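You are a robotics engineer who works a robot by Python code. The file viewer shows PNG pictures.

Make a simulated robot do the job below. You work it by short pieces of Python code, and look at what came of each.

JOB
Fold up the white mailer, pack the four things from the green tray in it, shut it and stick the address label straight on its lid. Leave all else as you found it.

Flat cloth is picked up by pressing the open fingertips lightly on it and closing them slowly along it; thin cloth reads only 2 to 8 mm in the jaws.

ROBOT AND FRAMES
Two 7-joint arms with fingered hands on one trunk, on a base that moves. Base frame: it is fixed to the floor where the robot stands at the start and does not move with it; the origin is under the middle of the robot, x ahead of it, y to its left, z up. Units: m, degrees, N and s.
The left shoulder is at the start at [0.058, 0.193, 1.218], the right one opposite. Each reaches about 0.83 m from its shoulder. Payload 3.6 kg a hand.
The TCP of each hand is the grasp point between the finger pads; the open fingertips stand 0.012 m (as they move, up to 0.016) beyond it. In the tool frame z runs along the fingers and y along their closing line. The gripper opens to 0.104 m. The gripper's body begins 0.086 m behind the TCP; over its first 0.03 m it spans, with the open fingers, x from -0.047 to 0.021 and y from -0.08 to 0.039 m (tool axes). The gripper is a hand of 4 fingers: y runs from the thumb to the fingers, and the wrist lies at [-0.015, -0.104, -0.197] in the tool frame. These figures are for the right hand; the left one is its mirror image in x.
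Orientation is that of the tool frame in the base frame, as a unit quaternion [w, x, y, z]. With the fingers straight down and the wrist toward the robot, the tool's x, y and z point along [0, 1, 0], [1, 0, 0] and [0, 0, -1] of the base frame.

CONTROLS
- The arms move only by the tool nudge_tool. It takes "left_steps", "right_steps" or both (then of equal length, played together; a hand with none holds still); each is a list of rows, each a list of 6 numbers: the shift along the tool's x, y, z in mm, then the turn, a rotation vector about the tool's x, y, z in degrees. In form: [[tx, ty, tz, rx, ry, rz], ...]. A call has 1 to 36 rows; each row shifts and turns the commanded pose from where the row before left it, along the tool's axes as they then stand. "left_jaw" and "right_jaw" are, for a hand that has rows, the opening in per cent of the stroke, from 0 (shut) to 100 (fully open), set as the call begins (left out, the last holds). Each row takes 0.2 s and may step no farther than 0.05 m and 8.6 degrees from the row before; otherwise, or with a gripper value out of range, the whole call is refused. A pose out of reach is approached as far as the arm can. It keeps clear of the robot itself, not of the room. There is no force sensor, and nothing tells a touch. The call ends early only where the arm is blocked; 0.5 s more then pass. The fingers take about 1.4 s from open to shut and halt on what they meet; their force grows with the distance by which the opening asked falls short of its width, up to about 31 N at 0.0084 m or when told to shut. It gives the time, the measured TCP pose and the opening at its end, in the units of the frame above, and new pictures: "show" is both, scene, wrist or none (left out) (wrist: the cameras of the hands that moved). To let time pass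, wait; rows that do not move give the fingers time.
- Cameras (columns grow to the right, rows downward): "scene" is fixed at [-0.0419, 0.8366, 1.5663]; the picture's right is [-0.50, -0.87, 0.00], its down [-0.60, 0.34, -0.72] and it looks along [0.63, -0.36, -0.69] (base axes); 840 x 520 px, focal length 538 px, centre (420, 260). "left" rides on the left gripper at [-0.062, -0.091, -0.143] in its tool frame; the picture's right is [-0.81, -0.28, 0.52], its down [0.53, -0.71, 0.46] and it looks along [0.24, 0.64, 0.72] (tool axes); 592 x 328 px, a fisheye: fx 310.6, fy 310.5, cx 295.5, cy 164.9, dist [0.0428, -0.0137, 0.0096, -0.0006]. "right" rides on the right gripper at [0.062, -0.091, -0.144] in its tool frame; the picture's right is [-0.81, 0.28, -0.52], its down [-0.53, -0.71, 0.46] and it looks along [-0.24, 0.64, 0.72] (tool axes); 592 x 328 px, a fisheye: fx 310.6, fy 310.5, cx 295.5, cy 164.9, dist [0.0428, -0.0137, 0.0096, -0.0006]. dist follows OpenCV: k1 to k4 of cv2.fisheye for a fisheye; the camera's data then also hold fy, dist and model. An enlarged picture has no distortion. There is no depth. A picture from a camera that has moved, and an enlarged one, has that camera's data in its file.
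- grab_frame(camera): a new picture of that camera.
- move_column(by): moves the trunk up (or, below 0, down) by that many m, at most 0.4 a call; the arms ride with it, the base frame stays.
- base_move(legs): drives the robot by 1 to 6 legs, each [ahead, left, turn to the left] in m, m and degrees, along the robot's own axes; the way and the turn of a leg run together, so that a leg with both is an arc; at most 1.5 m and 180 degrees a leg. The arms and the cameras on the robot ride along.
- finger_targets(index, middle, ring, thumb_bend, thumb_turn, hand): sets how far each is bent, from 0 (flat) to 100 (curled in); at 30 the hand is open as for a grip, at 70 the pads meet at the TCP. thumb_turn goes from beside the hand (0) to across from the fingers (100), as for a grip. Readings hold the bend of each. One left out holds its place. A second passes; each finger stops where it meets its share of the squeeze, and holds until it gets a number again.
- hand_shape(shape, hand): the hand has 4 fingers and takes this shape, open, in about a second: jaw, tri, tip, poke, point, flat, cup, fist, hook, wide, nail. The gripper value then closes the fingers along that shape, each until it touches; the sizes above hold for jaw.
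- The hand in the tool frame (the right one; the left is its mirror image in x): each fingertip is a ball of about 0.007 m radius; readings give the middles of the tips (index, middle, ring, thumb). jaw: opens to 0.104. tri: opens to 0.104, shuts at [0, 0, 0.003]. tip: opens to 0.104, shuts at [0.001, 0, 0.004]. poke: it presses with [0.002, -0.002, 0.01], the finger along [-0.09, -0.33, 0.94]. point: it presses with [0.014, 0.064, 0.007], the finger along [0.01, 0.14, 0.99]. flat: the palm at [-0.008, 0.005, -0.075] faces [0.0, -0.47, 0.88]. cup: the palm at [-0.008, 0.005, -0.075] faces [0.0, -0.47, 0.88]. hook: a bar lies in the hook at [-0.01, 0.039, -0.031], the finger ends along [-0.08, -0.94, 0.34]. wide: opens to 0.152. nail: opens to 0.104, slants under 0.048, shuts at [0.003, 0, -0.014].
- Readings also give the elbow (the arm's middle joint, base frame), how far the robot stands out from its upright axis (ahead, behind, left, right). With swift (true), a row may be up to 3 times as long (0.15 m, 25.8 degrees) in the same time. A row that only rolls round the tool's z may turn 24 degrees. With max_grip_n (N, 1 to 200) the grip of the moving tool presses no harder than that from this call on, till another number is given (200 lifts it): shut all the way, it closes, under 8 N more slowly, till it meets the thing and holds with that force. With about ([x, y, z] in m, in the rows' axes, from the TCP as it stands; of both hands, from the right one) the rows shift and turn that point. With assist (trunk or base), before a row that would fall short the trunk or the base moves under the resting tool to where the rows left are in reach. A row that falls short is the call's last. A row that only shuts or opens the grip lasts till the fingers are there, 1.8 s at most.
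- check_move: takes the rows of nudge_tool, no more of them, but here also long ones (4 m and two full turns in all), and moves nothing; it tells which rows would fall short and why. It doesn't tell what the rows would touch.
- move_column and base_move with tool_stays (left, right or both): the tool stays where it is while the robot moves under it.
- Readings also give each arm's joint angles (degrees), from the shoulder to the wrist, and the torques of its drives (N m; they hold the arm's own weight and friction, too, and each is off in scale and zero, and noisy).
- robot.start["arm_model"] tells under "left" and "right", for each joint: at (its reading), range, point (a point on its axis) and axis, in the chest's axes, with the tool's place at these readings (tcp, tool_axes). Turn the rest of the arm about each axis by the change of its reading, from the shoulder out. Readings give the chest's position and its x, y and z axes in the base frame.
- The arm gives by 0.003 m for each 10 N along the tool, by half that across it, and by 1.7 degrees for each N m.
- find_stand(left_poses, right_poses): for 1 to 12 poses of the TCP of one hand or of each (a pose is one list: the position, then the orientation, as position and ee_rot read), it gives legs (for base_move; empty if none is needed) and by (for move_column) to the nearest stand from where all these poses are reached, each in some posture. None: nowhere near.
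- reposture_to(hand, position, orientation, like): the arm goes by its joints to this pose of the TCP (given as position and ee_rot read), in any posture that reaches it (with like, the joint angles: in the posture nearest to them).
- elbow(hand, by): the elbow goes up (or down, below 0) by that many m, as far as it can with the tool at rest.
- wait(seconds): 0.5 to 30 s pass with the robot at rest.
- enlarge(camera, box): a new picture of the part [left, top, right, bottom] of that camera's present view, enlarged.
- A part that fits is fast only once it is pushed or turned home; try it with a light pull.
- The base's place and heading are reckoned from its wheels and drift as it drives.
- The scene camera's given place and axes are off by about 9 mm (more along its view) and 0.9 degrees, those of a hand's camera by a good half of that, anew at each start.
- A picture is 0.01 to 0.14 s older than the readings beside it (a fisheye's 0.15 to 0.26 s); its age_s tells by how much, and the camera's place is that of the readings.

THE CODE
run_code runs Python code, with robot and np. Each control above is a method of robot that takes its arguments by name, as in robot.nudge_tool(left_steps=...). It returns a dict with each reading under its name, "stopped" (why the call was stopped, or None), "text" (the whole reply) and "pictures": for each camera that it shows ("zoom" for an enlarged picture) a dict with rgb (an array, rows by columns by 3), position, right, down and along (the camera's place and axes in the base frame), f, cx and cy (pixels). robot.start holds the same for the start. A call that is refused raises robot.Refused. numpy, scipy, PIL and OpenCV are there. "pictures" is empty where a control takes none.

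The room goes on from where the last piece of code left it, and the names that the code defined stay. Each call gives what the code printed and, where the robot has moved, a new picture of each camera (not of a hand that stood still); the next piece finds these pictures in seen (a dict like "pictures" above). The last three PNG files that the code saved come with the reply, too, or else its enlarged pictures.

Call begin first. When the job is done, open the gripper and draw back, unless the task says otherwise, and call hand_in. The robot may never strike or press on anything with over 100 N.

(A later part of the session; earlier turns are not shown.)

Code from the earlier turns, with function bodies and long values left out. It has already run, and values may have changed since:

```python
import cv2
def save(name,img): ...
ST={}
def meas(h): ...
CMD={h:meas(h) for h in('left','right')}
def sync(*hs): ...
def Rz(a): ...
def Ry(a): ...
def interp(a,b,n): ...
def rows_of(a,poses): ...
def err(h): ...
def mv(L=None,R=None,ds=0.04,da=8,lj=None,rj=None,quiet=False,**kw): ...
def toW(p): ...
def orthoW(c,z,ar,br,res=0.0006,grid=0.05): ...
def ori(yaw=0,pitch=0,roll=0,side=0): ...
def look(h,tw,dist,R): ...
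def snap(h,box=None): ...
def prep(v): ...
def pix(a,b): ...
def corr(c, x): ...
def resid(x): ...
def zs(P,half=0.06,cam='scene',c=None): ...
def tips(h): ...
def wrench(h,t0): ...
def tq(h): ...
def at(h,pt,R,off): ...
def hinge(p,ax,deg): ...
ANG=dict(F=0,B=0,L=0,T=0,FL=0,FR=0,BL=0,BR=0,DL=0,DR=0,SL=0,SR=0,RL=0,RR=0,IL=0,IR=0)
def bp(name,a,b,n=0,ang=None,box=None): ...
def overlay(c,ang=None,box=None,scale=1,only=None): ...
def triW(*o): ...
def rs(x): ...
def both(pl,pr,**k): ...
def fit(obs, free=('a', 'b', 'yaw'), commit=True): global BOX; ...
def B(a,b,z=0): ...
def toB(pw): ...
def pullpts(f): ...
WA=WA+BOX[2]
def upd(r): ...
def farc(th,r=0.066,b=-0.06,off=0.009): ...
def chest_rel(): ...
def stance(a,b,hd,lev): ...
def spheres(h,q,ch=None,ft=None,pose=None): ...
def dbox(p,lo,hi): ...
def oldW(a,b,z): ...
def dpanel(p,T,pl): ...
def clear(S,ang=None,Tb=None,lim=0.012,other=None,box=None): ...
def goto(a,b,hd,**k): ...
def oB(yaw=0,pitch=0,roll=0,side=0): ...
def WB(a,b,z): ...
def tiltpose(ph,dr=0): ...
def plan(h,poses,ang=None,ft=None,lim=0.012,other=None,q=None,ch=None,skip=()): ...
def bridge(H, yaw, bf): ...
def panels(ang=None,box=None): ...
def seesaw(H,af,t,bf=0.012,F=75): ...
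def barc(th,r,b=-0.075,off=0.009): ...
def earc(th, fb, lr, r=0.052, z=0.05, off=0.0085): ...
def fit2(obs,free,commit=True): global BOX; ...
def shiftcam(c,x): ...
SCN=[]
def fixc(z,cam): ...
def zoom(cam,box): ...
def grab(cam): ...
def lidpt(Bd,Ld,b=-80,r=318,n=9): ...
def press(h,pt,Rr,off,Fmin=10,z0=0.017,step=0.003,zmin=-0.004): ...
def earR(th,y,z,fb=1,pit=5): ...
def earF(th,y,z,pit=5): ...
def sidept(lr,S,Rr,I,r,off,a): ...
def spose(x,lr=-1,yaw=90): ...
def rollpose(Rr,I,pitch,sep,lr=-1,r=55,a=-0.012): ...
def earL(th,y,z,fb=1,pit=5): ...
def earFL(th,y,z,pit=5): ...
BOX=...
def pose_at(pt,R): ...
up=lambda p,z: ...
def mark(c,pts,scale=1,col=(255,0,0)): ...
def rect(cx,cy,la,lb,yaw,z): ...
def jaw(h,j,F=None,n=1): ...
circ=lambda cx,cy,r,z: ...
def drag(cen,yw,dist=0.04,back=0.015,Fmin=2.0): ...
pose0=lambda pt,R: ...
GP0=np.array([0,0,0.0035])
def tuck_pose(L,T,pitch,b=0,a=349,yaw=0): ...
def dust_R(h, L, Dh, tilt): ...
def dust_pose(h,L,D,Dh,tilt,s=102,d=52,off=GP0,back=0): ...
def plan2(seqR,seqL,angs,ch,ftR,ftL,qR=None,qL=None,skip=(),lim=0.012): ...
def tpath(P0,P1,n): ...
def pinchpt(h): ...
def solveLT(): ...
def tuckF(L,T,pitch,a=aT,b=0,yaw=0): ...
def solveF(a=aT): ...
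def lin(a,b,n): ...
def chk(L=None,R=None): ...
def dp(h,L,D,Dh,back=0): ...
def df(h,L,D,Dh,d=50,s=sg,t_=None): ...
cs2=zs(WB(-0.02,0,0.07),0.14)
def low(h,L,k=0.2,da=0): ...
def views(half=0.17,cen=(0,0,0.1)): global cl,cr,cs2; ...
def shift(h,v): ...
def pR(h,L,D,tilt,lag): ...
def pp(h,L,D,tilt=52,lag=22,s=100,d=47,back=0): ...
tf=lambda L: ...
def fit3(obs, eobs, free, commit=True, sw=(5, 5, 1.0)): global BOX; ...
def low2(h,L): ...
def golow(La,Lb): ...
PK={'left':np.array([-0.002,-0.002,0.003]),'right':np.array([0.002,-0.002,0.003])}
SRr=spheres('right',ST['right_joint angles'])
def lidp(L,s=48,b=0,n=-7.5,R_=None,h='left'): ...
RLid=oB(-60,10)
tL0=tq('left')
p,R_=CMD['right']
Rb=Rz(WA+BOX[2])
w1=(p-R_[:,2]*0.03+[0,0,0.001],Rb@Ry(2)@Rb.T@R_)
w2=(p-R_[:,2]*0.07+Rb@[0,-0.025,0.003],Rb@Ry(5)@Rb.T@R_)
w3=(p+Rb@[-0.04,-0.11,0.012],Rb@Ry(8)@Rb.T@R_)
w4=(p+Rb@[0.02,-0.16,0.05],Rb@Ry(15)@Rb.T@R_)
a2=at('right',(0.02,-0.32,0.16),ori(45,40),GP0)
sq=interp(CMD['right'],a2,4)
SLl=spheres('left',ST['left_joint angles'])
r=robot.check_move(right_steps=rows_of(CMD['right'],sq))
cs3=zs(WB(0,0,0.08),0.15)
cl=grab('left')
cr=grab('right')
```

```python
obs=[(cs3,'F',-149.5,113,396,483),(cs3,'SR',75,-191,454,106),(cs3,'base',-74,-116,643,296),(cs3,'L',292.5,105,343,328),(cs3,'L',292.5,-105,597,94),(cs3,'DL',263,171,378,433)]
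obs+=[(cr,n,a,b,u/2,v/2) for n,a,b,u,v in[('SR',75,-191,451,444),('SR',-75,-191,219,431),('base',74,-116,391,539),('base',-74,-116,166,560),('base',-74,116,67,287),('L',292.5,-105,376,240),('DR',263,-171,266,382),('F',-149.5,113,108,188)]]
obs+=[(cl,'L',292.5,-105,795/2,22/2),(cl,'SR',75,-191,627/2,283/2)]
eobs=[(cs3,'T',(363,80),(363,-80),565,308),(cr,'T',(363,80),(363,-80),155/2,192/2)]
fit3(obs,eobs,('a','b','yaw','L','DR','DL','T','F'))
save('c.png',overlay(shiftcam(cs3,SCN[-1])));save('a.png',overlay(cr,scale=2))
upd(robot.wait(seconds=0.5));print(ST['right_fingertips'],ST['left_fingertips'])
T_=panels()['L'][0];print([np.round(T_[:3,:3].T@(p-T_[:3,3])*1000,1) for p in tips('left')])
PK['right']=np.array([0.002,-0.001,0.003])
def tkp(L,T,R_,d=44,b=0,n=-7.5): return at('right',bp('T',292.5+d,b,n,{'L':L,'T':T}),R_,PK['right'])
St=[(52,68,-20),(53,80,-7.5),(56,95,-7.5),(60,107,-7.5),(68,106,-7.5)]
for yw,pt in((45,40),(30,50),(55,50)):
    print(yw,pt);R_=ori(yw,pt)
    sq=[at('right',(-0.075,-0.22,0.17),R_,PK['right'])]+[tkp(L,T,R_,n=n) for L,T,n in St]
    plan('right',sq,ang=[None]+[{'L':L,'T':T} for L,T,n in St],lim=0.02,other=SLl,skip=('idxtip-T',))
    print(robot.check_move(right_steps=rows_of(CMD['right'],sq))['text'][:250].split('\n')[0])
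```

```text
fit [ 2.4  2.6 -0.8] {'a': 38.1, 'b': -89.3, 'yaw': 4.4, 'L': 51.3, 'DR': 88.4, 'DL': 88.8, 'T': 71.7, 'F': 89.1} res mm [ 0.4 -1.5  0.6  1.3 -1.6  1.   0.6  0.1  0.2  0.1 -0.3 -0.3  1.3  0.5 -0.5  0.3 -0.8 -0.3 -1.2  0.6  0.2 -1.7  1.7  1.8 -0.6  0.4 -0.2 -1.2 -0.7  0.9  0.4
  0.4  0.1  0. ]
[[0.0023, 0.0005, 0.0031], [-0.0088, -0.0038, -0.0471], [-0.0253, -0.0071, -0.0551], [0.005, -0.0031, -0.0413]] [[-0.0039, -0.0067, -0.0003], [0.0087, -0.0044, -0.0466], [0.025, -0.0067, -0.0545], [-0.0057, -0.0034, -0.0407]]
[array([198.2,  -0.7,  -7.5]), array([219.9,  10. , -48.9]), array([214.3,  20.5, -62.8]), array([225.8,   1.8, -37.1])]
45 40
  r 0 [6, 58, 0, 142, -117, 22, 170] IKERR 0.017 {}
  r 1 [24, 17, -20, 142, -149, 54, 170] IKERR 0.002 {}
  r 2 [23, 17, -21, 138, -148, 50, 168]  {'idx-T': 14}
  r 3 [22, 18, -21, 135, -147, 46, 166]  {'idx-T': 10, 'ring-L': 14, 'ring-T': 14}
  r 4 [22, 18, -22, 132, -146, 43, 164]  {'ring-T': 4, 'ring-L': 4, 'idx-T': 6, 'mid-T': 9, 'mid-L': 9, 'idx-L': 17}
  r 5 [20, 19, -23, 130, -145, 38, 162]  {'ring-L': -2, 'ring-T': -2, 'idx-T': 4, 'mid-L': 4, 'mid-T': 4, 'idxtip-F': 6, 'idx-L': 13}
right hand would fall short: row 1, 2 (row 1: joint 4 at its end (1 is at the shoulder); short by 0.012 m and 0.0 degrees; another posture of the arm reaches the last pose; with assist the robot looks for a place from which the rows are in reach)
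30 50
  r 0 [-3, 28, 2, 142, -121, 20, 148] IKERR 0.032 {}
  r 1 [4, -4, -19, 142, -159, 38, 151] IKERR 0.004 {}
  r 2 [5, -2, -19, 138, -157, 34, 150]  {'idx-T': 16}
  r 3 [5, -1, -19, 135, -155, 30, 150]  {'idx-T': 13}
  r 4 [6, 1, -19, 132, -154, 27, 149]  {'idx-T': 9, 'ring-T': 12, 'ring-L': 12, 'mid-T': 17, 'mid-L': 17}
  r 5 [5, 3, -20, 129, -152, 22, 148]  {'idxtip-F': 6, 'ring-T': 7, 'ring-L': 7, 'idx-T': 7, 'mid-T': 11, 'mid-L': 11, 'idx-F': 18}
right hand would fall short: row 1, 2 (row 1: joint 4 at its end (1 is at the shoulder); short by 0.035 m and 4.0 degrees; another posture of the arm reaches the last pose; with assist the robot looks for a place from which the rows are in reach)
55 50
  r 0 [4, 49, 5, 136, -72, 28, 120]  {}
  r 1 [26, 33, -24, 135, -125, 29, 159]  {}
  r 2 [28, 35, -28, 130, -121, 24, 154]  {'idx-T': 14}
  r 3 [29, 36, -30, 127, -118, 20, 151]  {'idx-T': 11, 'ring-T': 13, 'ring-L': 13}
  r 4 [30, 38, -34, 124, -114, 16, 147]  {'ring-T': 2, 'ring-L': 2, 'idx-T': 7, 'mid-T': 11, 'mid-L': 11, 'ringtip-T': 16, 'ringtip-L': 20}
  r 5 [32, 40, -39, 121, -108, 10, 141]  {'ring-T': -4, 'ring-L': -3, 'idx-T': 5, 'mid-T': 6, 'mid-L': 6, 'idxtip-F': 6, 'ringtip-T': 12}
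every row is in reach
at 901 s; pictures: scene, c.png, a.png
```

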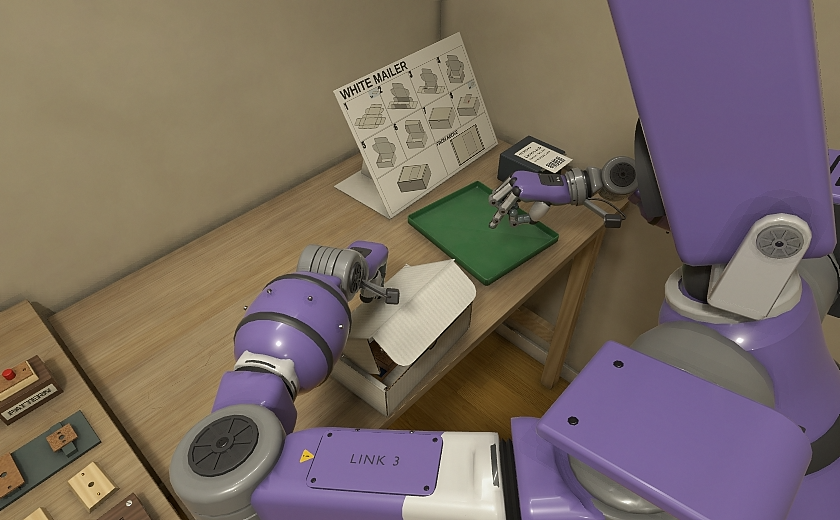

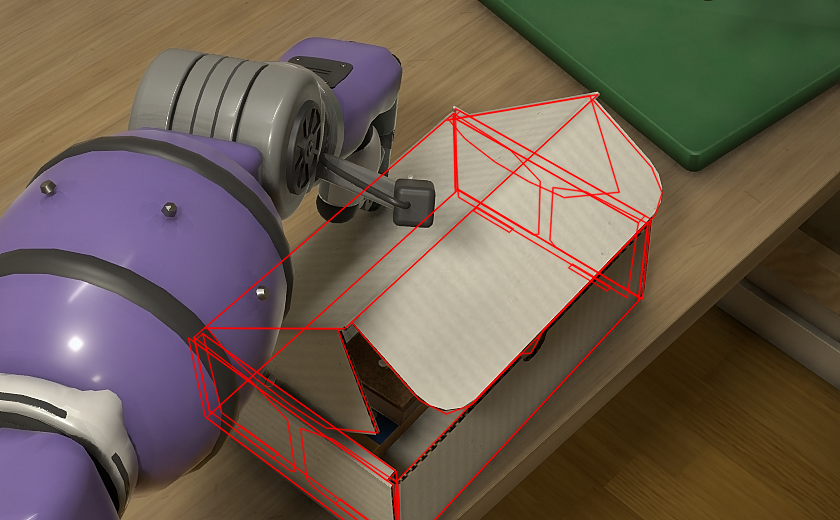

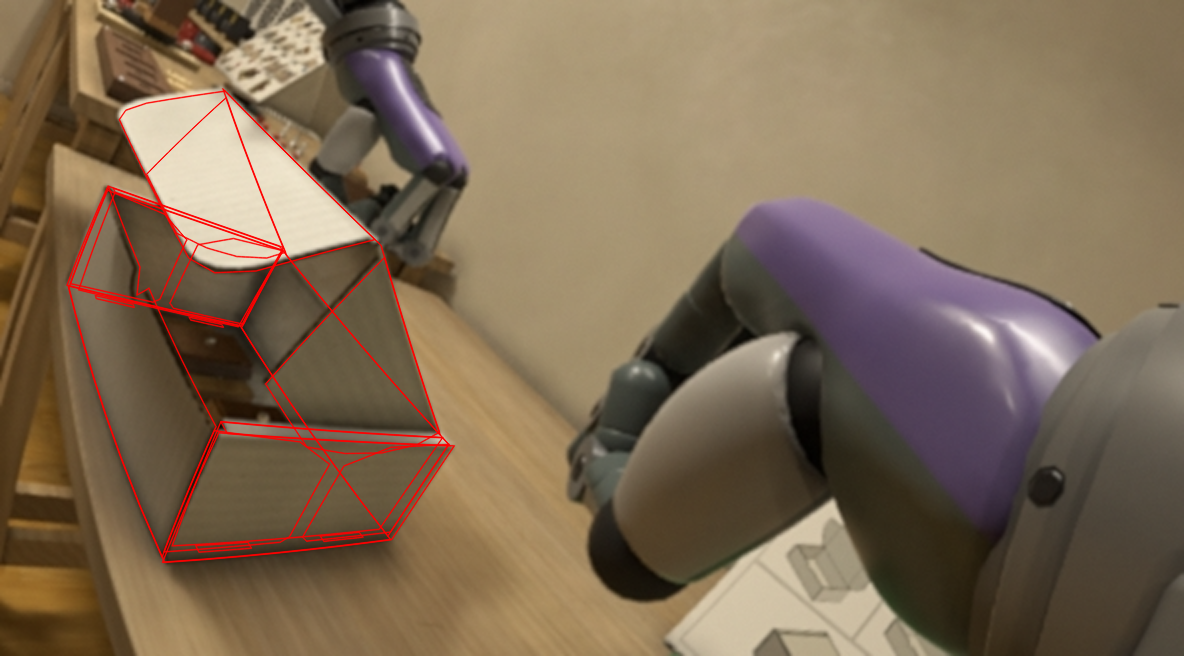

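```python
goto(-0.52,-0.10,0,tool_stays='left')
print(tips('left')[0],ST['left_joint angles'],ST['right_joint angles'],toW(meas('right')[0]))
SLl=spheres('left',ST['left_joint angles'])
for yw,pt in((30,55),(15,55),(20,65),(40,62)):
    print(yw,pt);R_=ori(yw,pt)
    sq=[at('right',(-0.09,-0.22,0.17),R_,PK['right'])]+[tkp(L,T,R_,n=n) for L,T,n in St]
    plan('right',sq,ang=[None]+[{'L':L,'T':T} for L,T,n in St],lim=0.02,other=SLl,skip=('idxtip-T',))
    print(robot.check_move(right_steps=rows_of(CMD['right'],sq))['text'][:250].split('\n')[0])
views(0.15,(0,0,0.08))
```

```text
base None [-0.5167 -0.1031 -0.7804] 0.10910798253495102
[ 0.077  -0.0867  0.1115] [104.9, 32.7, -86.4, 82.8, 89.9, -38.8, -14.5] [16.0, 58.4, 4.5, 119.7, -73.0, 29.1, 130.5] [-0.0415 -0.3153  0.1619]
30 55
  r 0 [4, 26, 1, 140, -128, 22, 156]  {}
  r 1 [15, 1, -16, 132, -152, 31, 153]  {}
  r 2 [16, 3, -17, 127, -150, 26, 152]  {'idx-T': 16}
  r 3 [17, 4, -18, 124, -148, 22, 151]  {'idx-T': 13}
  r 4 [17, 6, -19, 121, -146, 19, 150]  {'idx-T': 10, 'ring-T': 15, 'ring-L': 15, 'mid-T': 20, 'mid-L': 20}
  r 5 [17, 8, -20, 118, -145, 14, 149]  {'idxtip-F': 6, 'idx-T': 8, 'ring-L': 9, 'ring-T': 9, 'mid-L': 14, 'mid-T': 14, 'idx-F': 18}
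every row is in reach
15 55
  r 0 [1, 10, -4, 142, -162, 20, 170] IKERR 0.013 {}
  r 1 [4, -21, -17, 132, -162, 25, 138] IKERR 0.003 {}
  r 2 [6, -20, -16, 128, -161, 22, 138]  {'idx-T': 16}
  r 3 [7, -18, -15, 124, -159, 18, 138]  {'idx-T': 14}
  r 4 [8, -16, -15, 121, -158, 15, 138]  {'idx-T': 10}
  r 5 [7, -13, -16, 118, -156, 11, 139]  {'idxtip-F': 7, 'idx-T': 9, 'ring-T': 18, 'ring-L': 18, 'mid-T': 18, 'mid-L': 18, 'idx-F': 19}
right hand would fall short: row 1, 2, 3, 4, 5, 6 (row 1: joint 4 at its end (1 is at the shoulder); short by 0.015 m and 5.0 degrees; another posture of the arm reaches the last pose; with assist the robot looks for a place from which the rows are i
20 65
  r 0 [-1, 18, -4, 138, -123, 4, 137]  {}
  r 1 [8, -7, -18, 127, -138, 11, 127]  {}
  r 2 [10, -3, -19, 122, -136, 5, 128]  {'idx-T': 17}
  r 3 [12, 0, -21, 118, -134, 1, 128]  {'idx-T': 15}
  r 4 [14, 3, -23, 115, -133, -3, 129]  {'idx-T': 13}
  r 5 [14, 7, -26, 111, -132, -9, 131]  {'idxtip-F': 7, 'idx-T': 11, 'idx-F': 17}
every row is in reach
40 62
  r 0 [5, 29, 3, 131, -72, 23, 106]  {}
  r 1 [19, 14, -17, 126, -117, 21, 133]  {}
  r 2 [22, 18, -21, 120, -109, 14, 127]  {'idx-T': 16}
  r 3 [25, 25, -28, 117, -98, 5, 119]  {'idx-T': 14}
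  r 4 [35, 35, -43, 113, -100, -10, 129]  {'idx-T': 11, 'ring-L': 13, 'ring-T': 13}
  r 5 [38, 37, -49, 110, -107, -17, 137]  {'idxtip-F': 6, 'ring-T': 7, 'ring-L': 7, 'idx-T': 9, 'mid-L': 15, 'mid-T': 15, 'idx-F': 16}
every row is in reach
at 904 s; pictures: scene, right, c.png, a.png, b.png
```

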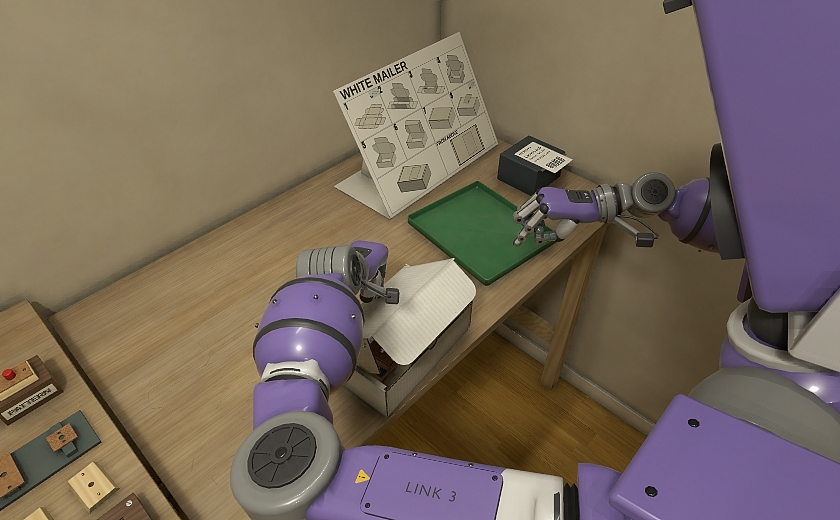

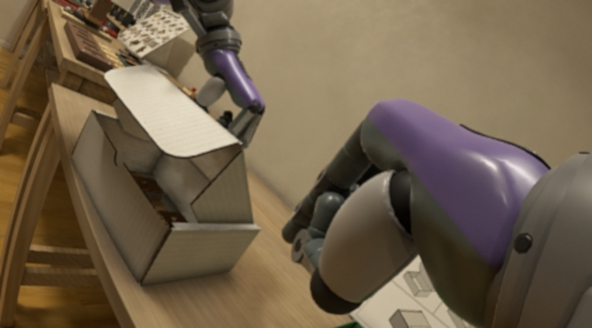

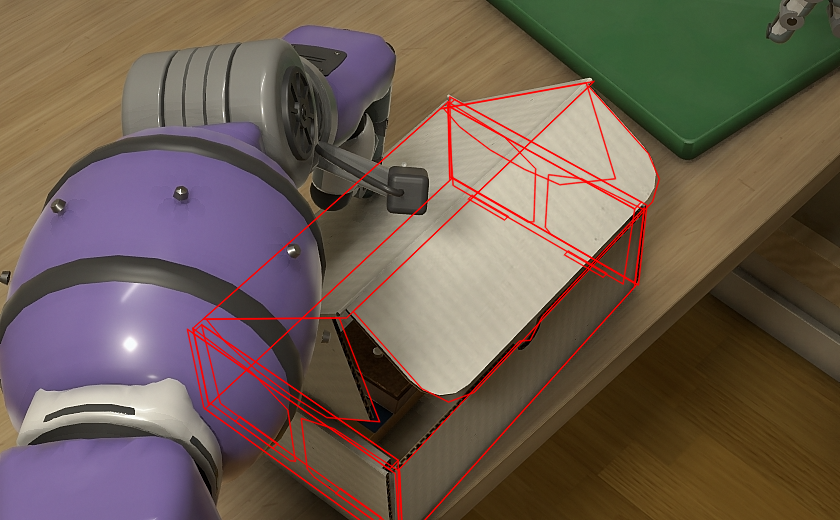

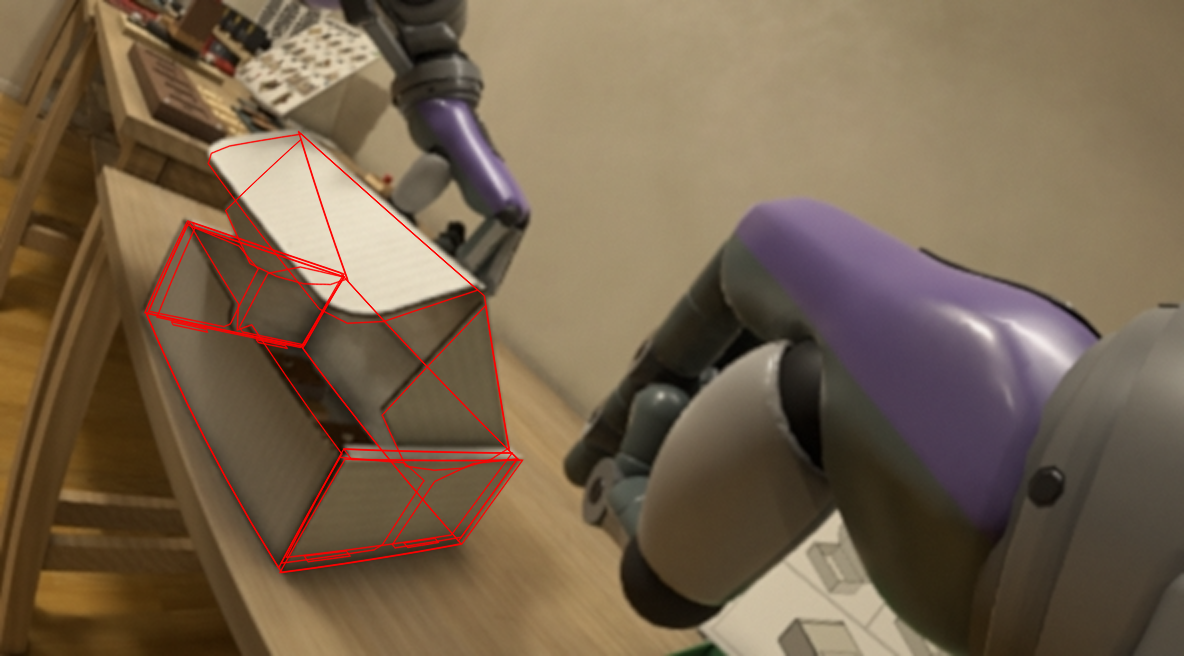

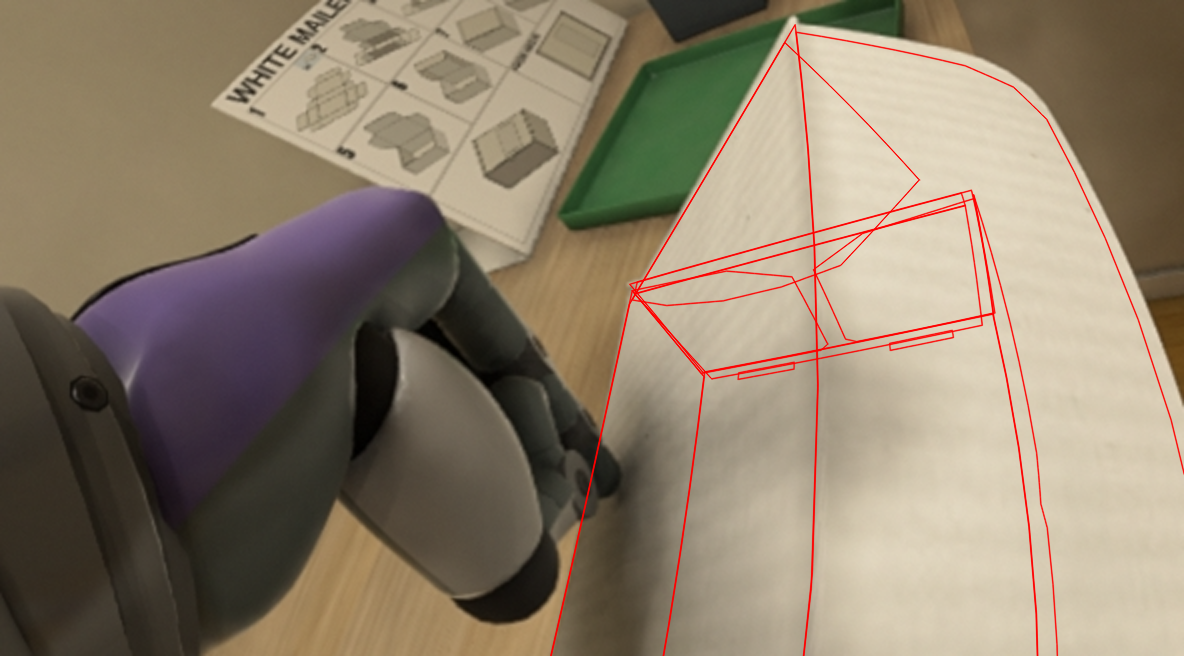

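```python
print(ST['right_fingertips'],ST['left_fingertips'])
upd(robot.elbow(hand='right',by=0.1));sync('right');print(ST['right_joint angles'],toW(ST['right_elbow']))
PK['right']=np.array(ST['right_fingertips'][0]);PK['left']=np.array(ST['left_fingertips'][0])
RT=ori(22,60)
sq=[at('right',(-0.09,-0.22,0.17),ori(30,55),PK['right']),tkp(51,70,RT,n=-25)]+[tkp(L,T,RT,n=n) for L,T,n in St]
plan('right',sq,ang=[None,None]+[{'L':L,'T':T} for L,T,n in St],lim=0.02,other=SLl,skip=('idxtip-T',))
r=robot.check_move(right_steps=rows_of(CMD['right'],sq));print(r['text'][:250].split('\n')[0])
if 'every row' in r['text']: mv(R=sq[:2],ds=0.02,da=5)
views(0.15,(0,0,0.08))
```

```text
[[0.0023, 0.0005, 0.0031], [-0.0088, -0.0038, -0.0471], [-0.0253, -0.0071, -0.0551], [0.005, -0.0031, -0.0413]] [[-0.0033, -0.0064, 0.0009], [0.0087, -0.0044, -0.0466], [0.025, -0.0067, -0.0545], [-0.0057, -0.0034, -0.0407]]
[20.5, 79.2, -13.7, 119.8, -18.1, 11.8, 85.0] [-0.4307 -0.6017  0.3161]
  r 0 [6, 50, -12, 140, -29, -14, 67]  {}
  r 1 [24, 22, -38, 131, -45, -30, 54]  {}
  r 2 [24, 22, -38, 130, -46, -28, 55]  {}
  r 3 [22, 19, -35, 125, -50, -23, 58]  {'idx-T': 16}
  r 4 [21, 17, -33, 122, -54, -19, 61]  {'idx-T': 15}
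  r 5 [19, 14, -31, 118, -57, -14, 63]  {'idx-T': 12}
  r 6 [15, 9, -26, 115, -64, -6, 65]  {'idxtip-F': 6, 'idx-T': 10, 'idx-F': 17, 'ring-T': 18, 'ring-L': 18}
every row is in reach
right W [-0.0562 -0.0989  0.1663] err [-3.3 -0.6 -0.3] [-0.1  0.2  0.3] w 0.0 J [23.2, 21.3, -37.4, 131.5, -43.9, -28.6, 52.2]
at 908 s; pictures: scene, right, c.png, a.png, b.png
```

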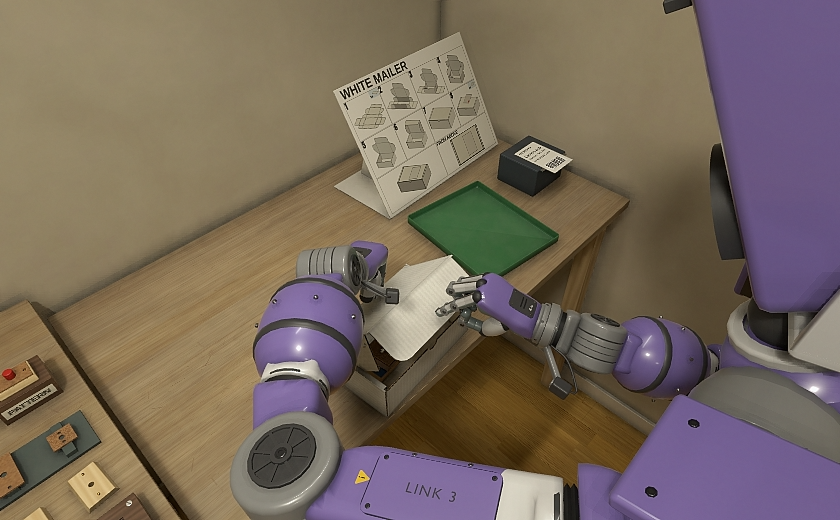

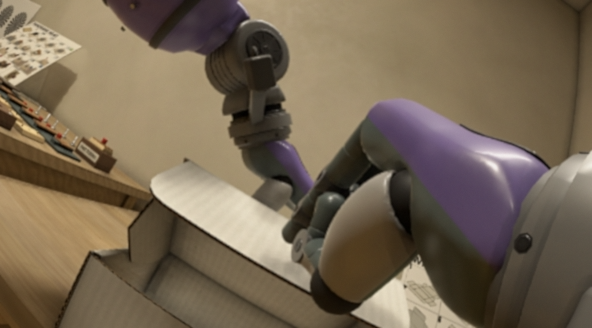

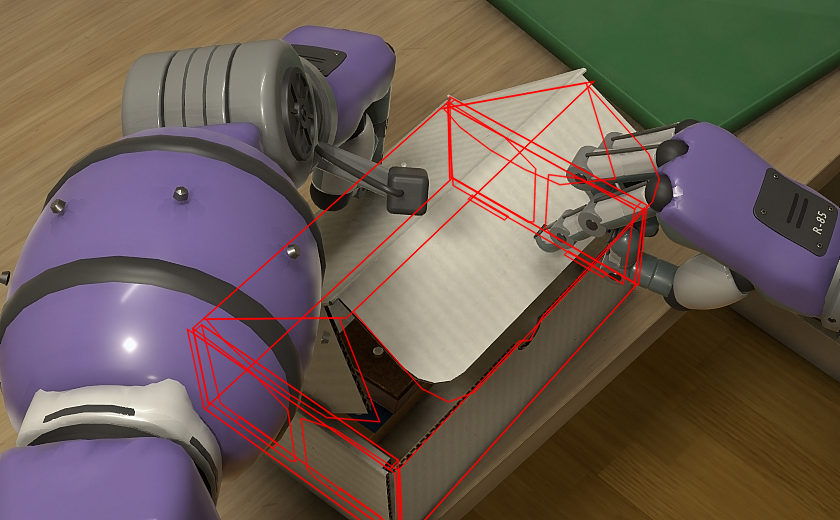

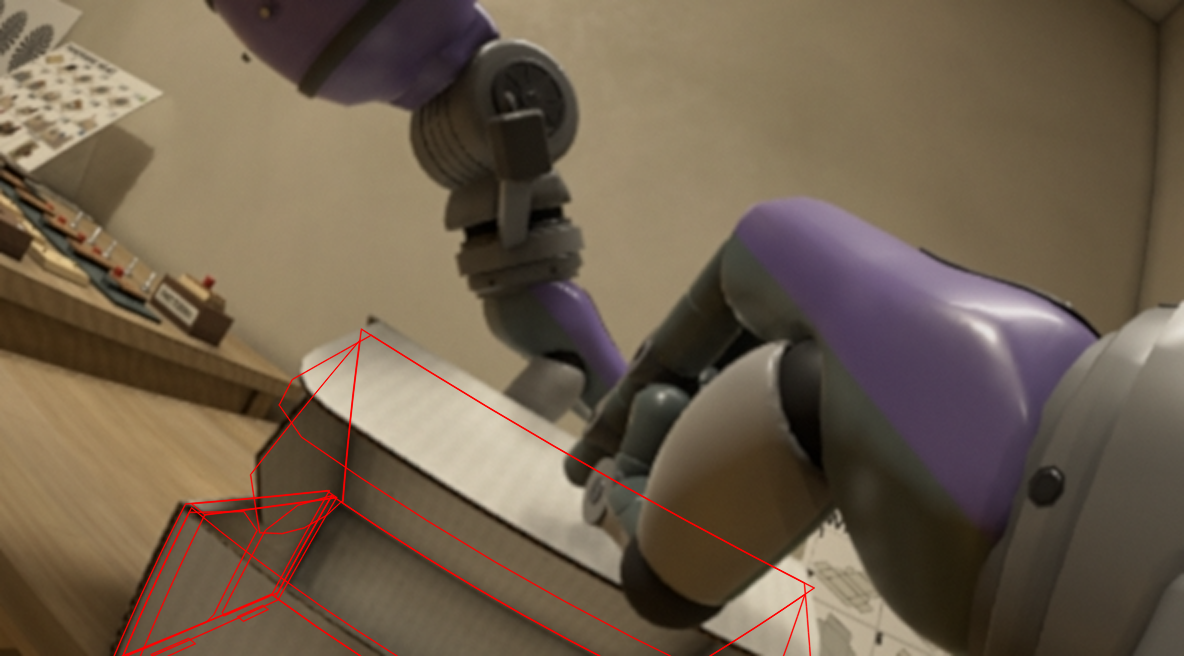

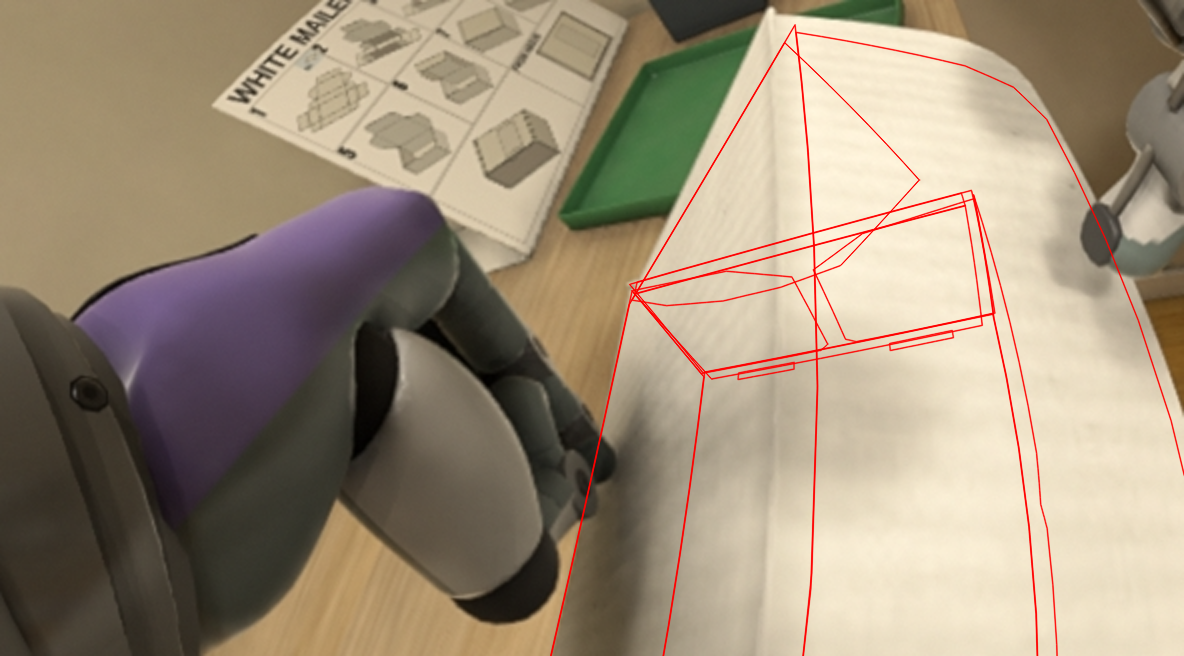

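```python
upd(robot.wait(seconds=1));print(ST['right_fingertips'],ST['left_fingertips'],ST['left_bend'],ST['right_bend'],toW(meas('left')[0]),err('left'),wrench('left',tL0))
cs3=zs(WB(0,0,0.08),0.15);cl=grab('left');cr=grab('right')
save('c.png',cs3['rgb']);save('a.png',cv2.resize(cr['rgb'],None,fx=2,fy=2,interpolation=cv2.INTER_CUBIC));save('b.png',cv2.resize(cl['rgb'],None,fx=2,fy=2,interpolation=cv2.INTER_CUBIC))
```

```text
[[0.0023, 0.0005, 0.0031], [-0.0088, -0.0038, -0.0471], [-0.0253, -0.0071, -0.0551], [0.005, -0.0031, -0.0413]] [[-0.002, -0.0006, 0.0032], [0.0087, -0.0044, -0.0466], [0.025, -0.0067, -0.0545], [-0.0057, -0.0034, -0.0407]] [71.0, 93.0, 95.0, 100.0, 100.0] [71.0, 93.0, 95.0, 100.0, 100.0] [ 0.0829 -0.0904  0.1135] (array([-0.1, -0.1,  0. ]), array([ 0.151 , -0.0571,  0.0131])) [ 0.9818 -0.2985 -0.6434]
at 909 s; pictures: scene, c.png, a.png, b.png
```

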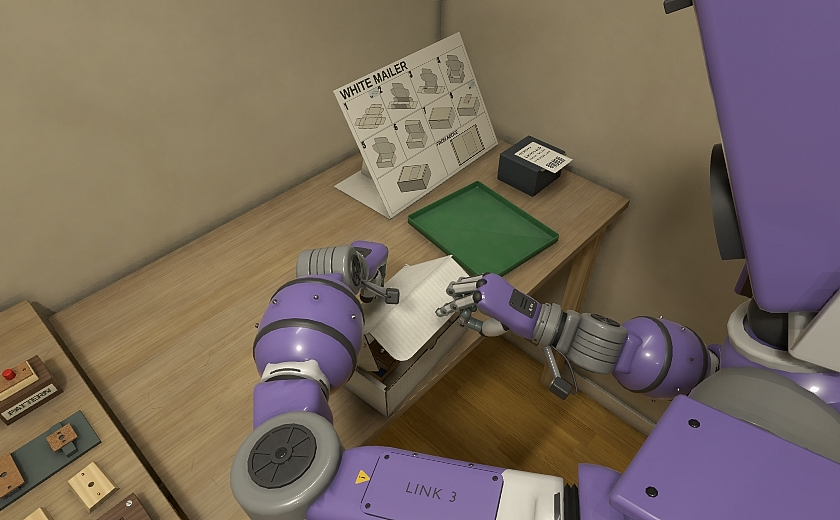

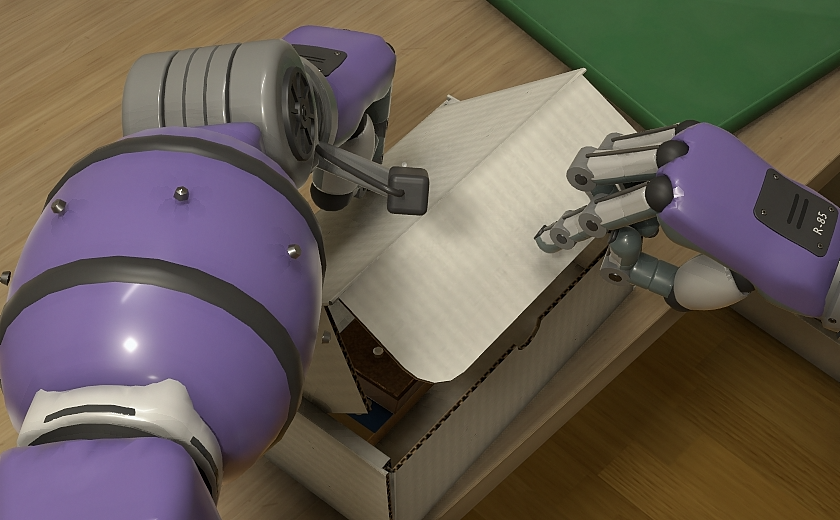

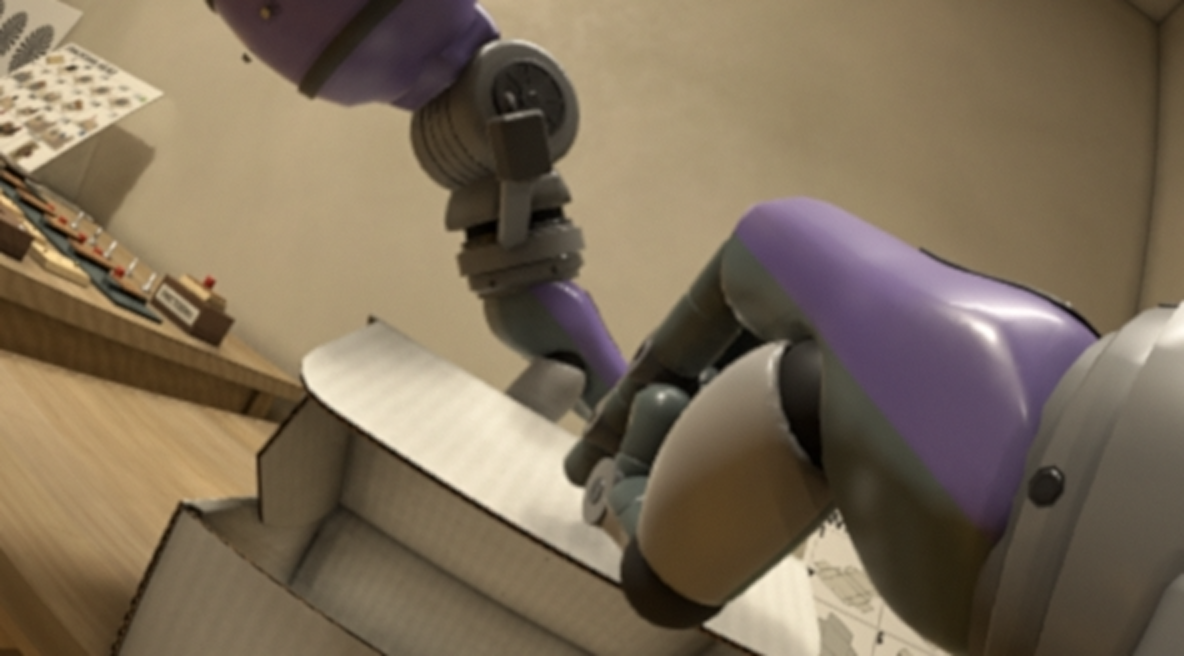

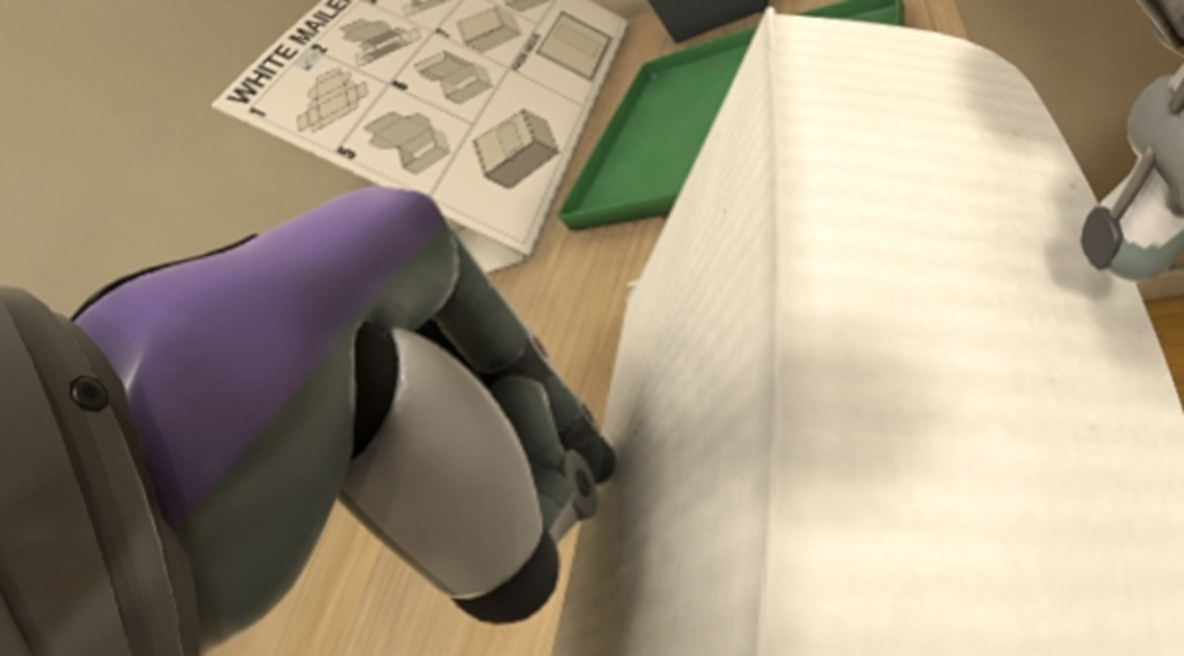

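```python
obs=[(cs3,'F',-149.5,113,392,470),(cs3,'SR',75,-191,449,96),(cs3,'L',292.5,105,328,303),(cs3,'L',292.5,-105,584,69),(cs3,'DL',263,171,368,413)]
obs+=[(cr,n,a,b,u/2,v/2) for n,a,b,u,v in[('F',-149.5,113,181,504),('L',292.5,105,371,319),('DL',263,171,259,457),('DL',213,171,261,520),('base',73,108,337,508)]]
obs+=[(cl,'L',292.5,-105,769/2,9/2),(cl,'SR',75,-191,628/2,283/2)]
eobs=[(cs3,'T',(363,80),(363,-80),530,302),(cr,'T',(363,80),(363,-80),480/2,505/2)]
fit3(obs,eobs,('a','b','yaw','L','T'))
def onp(h,n): 
    T_=panels()[n][0];return np.round(T_[:3,:3].T@(tips(h)[0]-T_[:3,3])*1000,1)
print(onp('left','L'),onp('right','T'))
PK['left']=np.array([-0.002,-0.002,0.003]);PK['right']=np.array([0.0023,0,0.003])
L1=ANG['L'];T1=ANG['T'];RLid=CMD['left'][1];sL_=onp('left','L')[0]-147.5;bL_=onp('left','L')[1];print(sL_,bL_)
def step(L,T,d=46,**k):
    mv(L=[lidp(L,s=sL_,b=bL_)],R=[tkp(L,T,RT,d=d)],ds=0.003,quiet=True,**k)
    ANG.update(L=L,T=T);print((L,T),'left',onp('left','L'),np.round(err('left')[0],1),'right',onp('right','T'),np.round(err('right')[0],1))
mv(R=[tkp(L1,T1,RT,d=46,n=-10)],ds=0.005,quiet=True)
for L,T in((L1+1,T1+5),(L1+3,T1+12),(L1+5,T1+19)): step(L,T)
views(0.15,(0,0,0.08))
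```

```text
fit [15.1 18.2 -5.3] {'a': 51.2, 'b': -80.0, 'yaw': -1.1, 'L': 49.0, 'T': 71.9} res mm [ -2.2  -2.2  -0.4  -0.6   0.7   0.7   0.4   2.1  -0.6  -0.9   7.6  -9.3  -2.5   1.    0.8  -5.    4.5  -5.2 -27.9  58.   -1.5   8.6  -1.9   1.8  -1.9  -0.2]
[203.3 -10.7   2.5] [355.2 -17.6 -31.3]
55.80000000000001 -10.7
(np.float64(50.01229623278636), np.float64(76.90734052756328)) left [204.6 -10.6  -8.5] [0.5 1.1 0.8] right [341.3   0.7  -6.5] [ 0.2  1.7 -1.3]
(np.float64(52.01229623278636), np.float64(83.90734052756328)) left [203.4 -14.8 -10.6] [ 1.1 -0.1  1.6] right [336.6   1.3  -7.6] [-1.2  0.6  0.1]
(np.float64(54.01229623278636), np.float64(90.90734052756328)) left [202.8 -14.9 -11.1] [1.7 0.  1.6] right [340.5   1.3  -8.7] [-0.9  1.4  0. ]
at 915 s; pictures: scene, right, left, c.png, a.png, b.png
```

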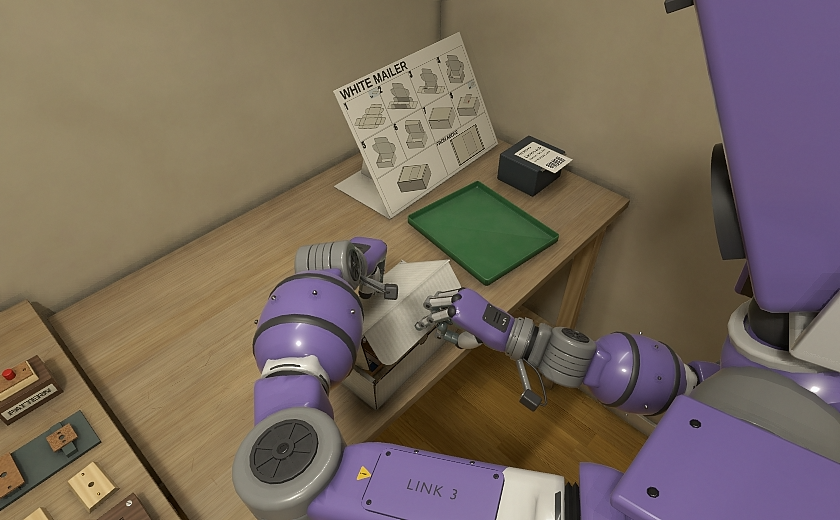

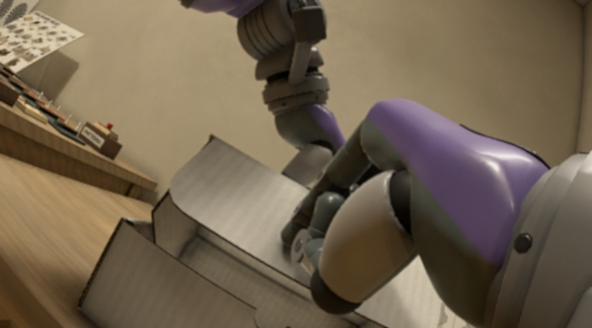

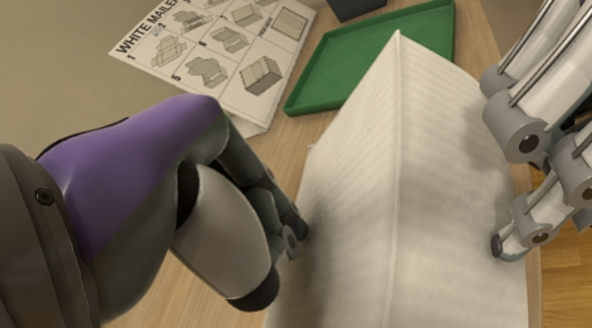

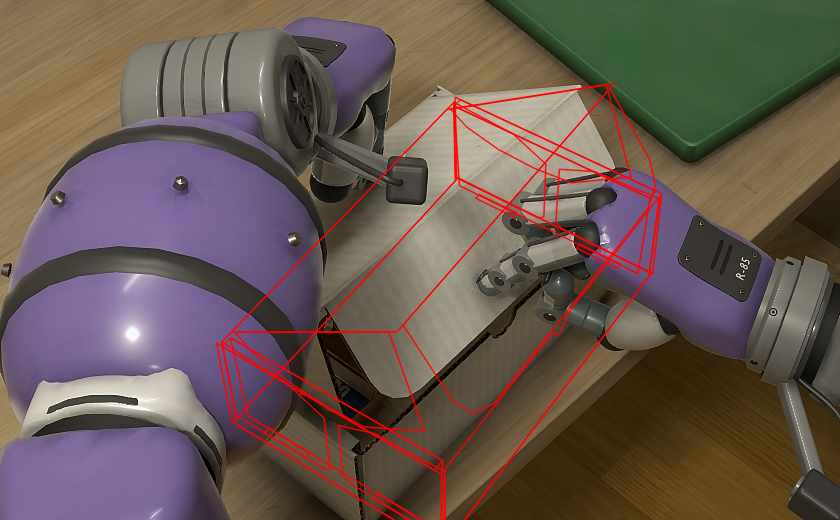

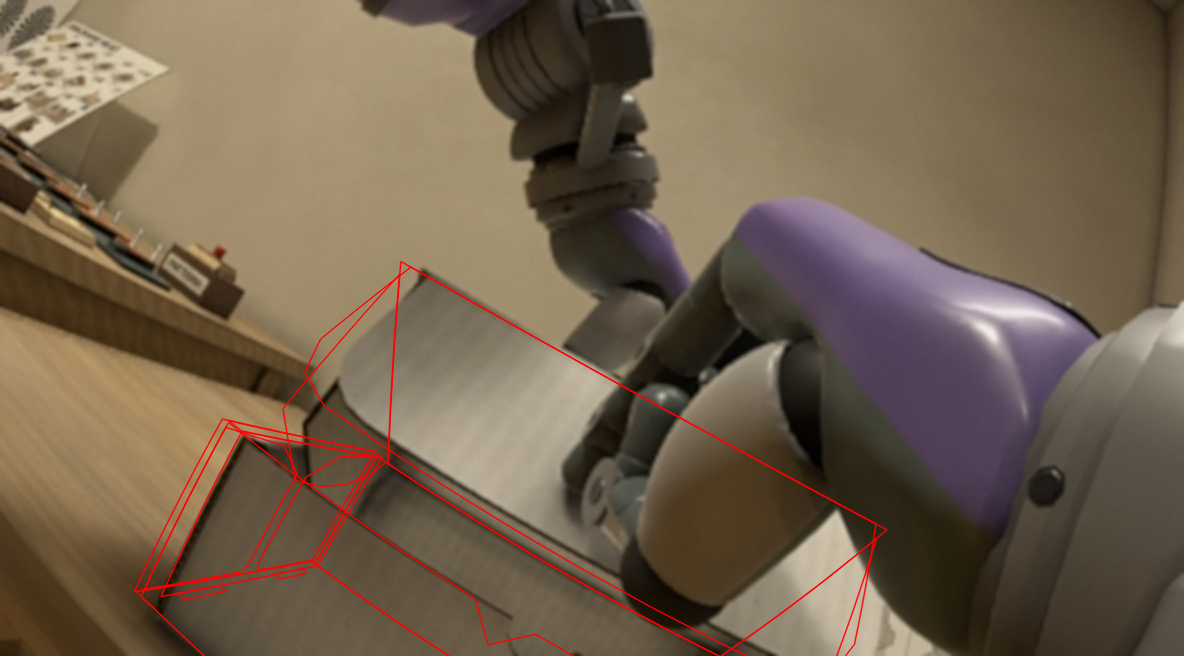

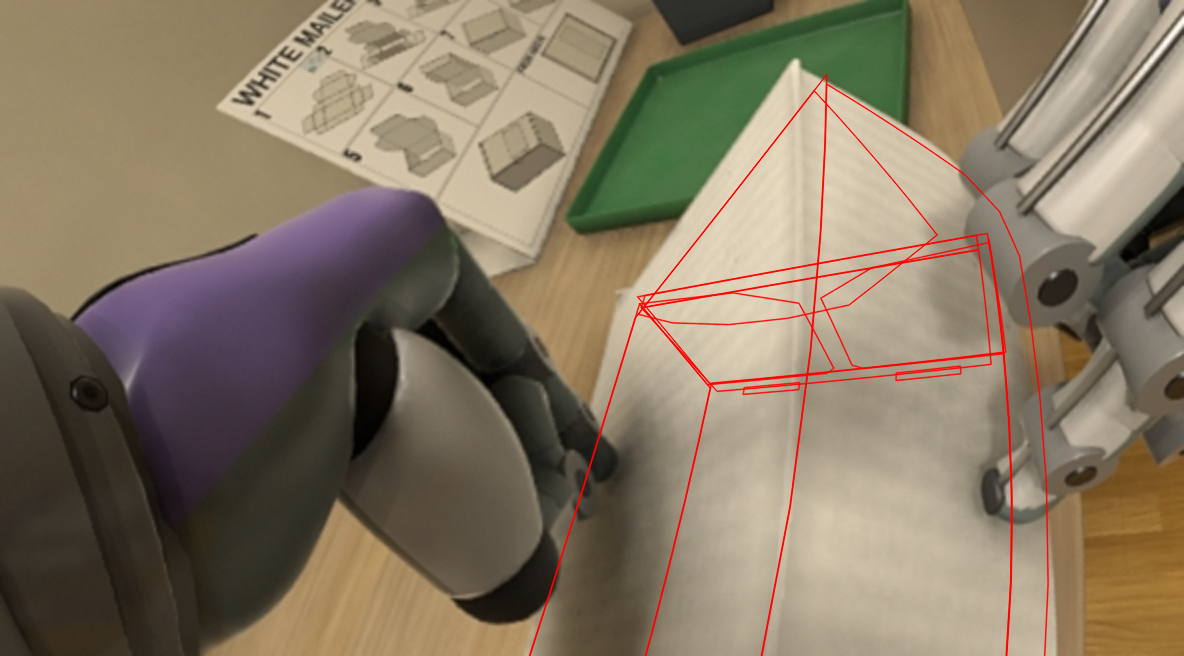

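```python
SCN.pop()
cs3=zs(WB(0,0,0.08),0.15)
cs3=dict(cs2);cs3=shiftcam(cs2,[0,0,0])
raw=grab('scene')
for k in('position','right','down','along'): pass
BOX=[0.052,-0.085,3.0];ANG.update(L=52,T=90)
cs3=zs(WB(0,0,0.08),0.15);save('c.png',cs3['rgb'])
obs=[(cr,n,a,b,u/2,v/2) for n,a,b,u,v in[('F',-149.5,113,246,436),('base',-74,116,159,610),('L',292.5,105,424,269),('DL',263,171,305,425),('F',-149.5,10.5,512,617)]]
obs+=[(cl,'L',292.5,-105,796/2,60/2),(cl,'SR',75,-191,616/2,291/2)]
eobs=[(cr,'T',(363,80),(363,-80),480/2,497/2)]
fit3(obs,eobs,('a','b','yaw','L','T'));SCN.pop()
print(onp('left','L'),onp('right','T'))
save('a.png',overlay(cr,scale=2));save('b.png',overlay(cl,scale=2));save('c.png',overlay(shiftcam(cs3,SCN[-1])))
```

```text
fit [0. 0. 0.] {'a': 55.9, 'b': -88.5, 'yaw': 1.7, 'L': 53.8, 'T': 92.1} res mm [ 1.7  1.7 -1.5  0.8 -0.8  1.1 -0.  -0.7 -0.3 -0.5 -1.2  1.2  2.   0.4 -0. ]
[207.1  -8.   -7.8] [343.3  13.8 -13.1]
at 915 s; pictures: a.png, b.png, c.png
```

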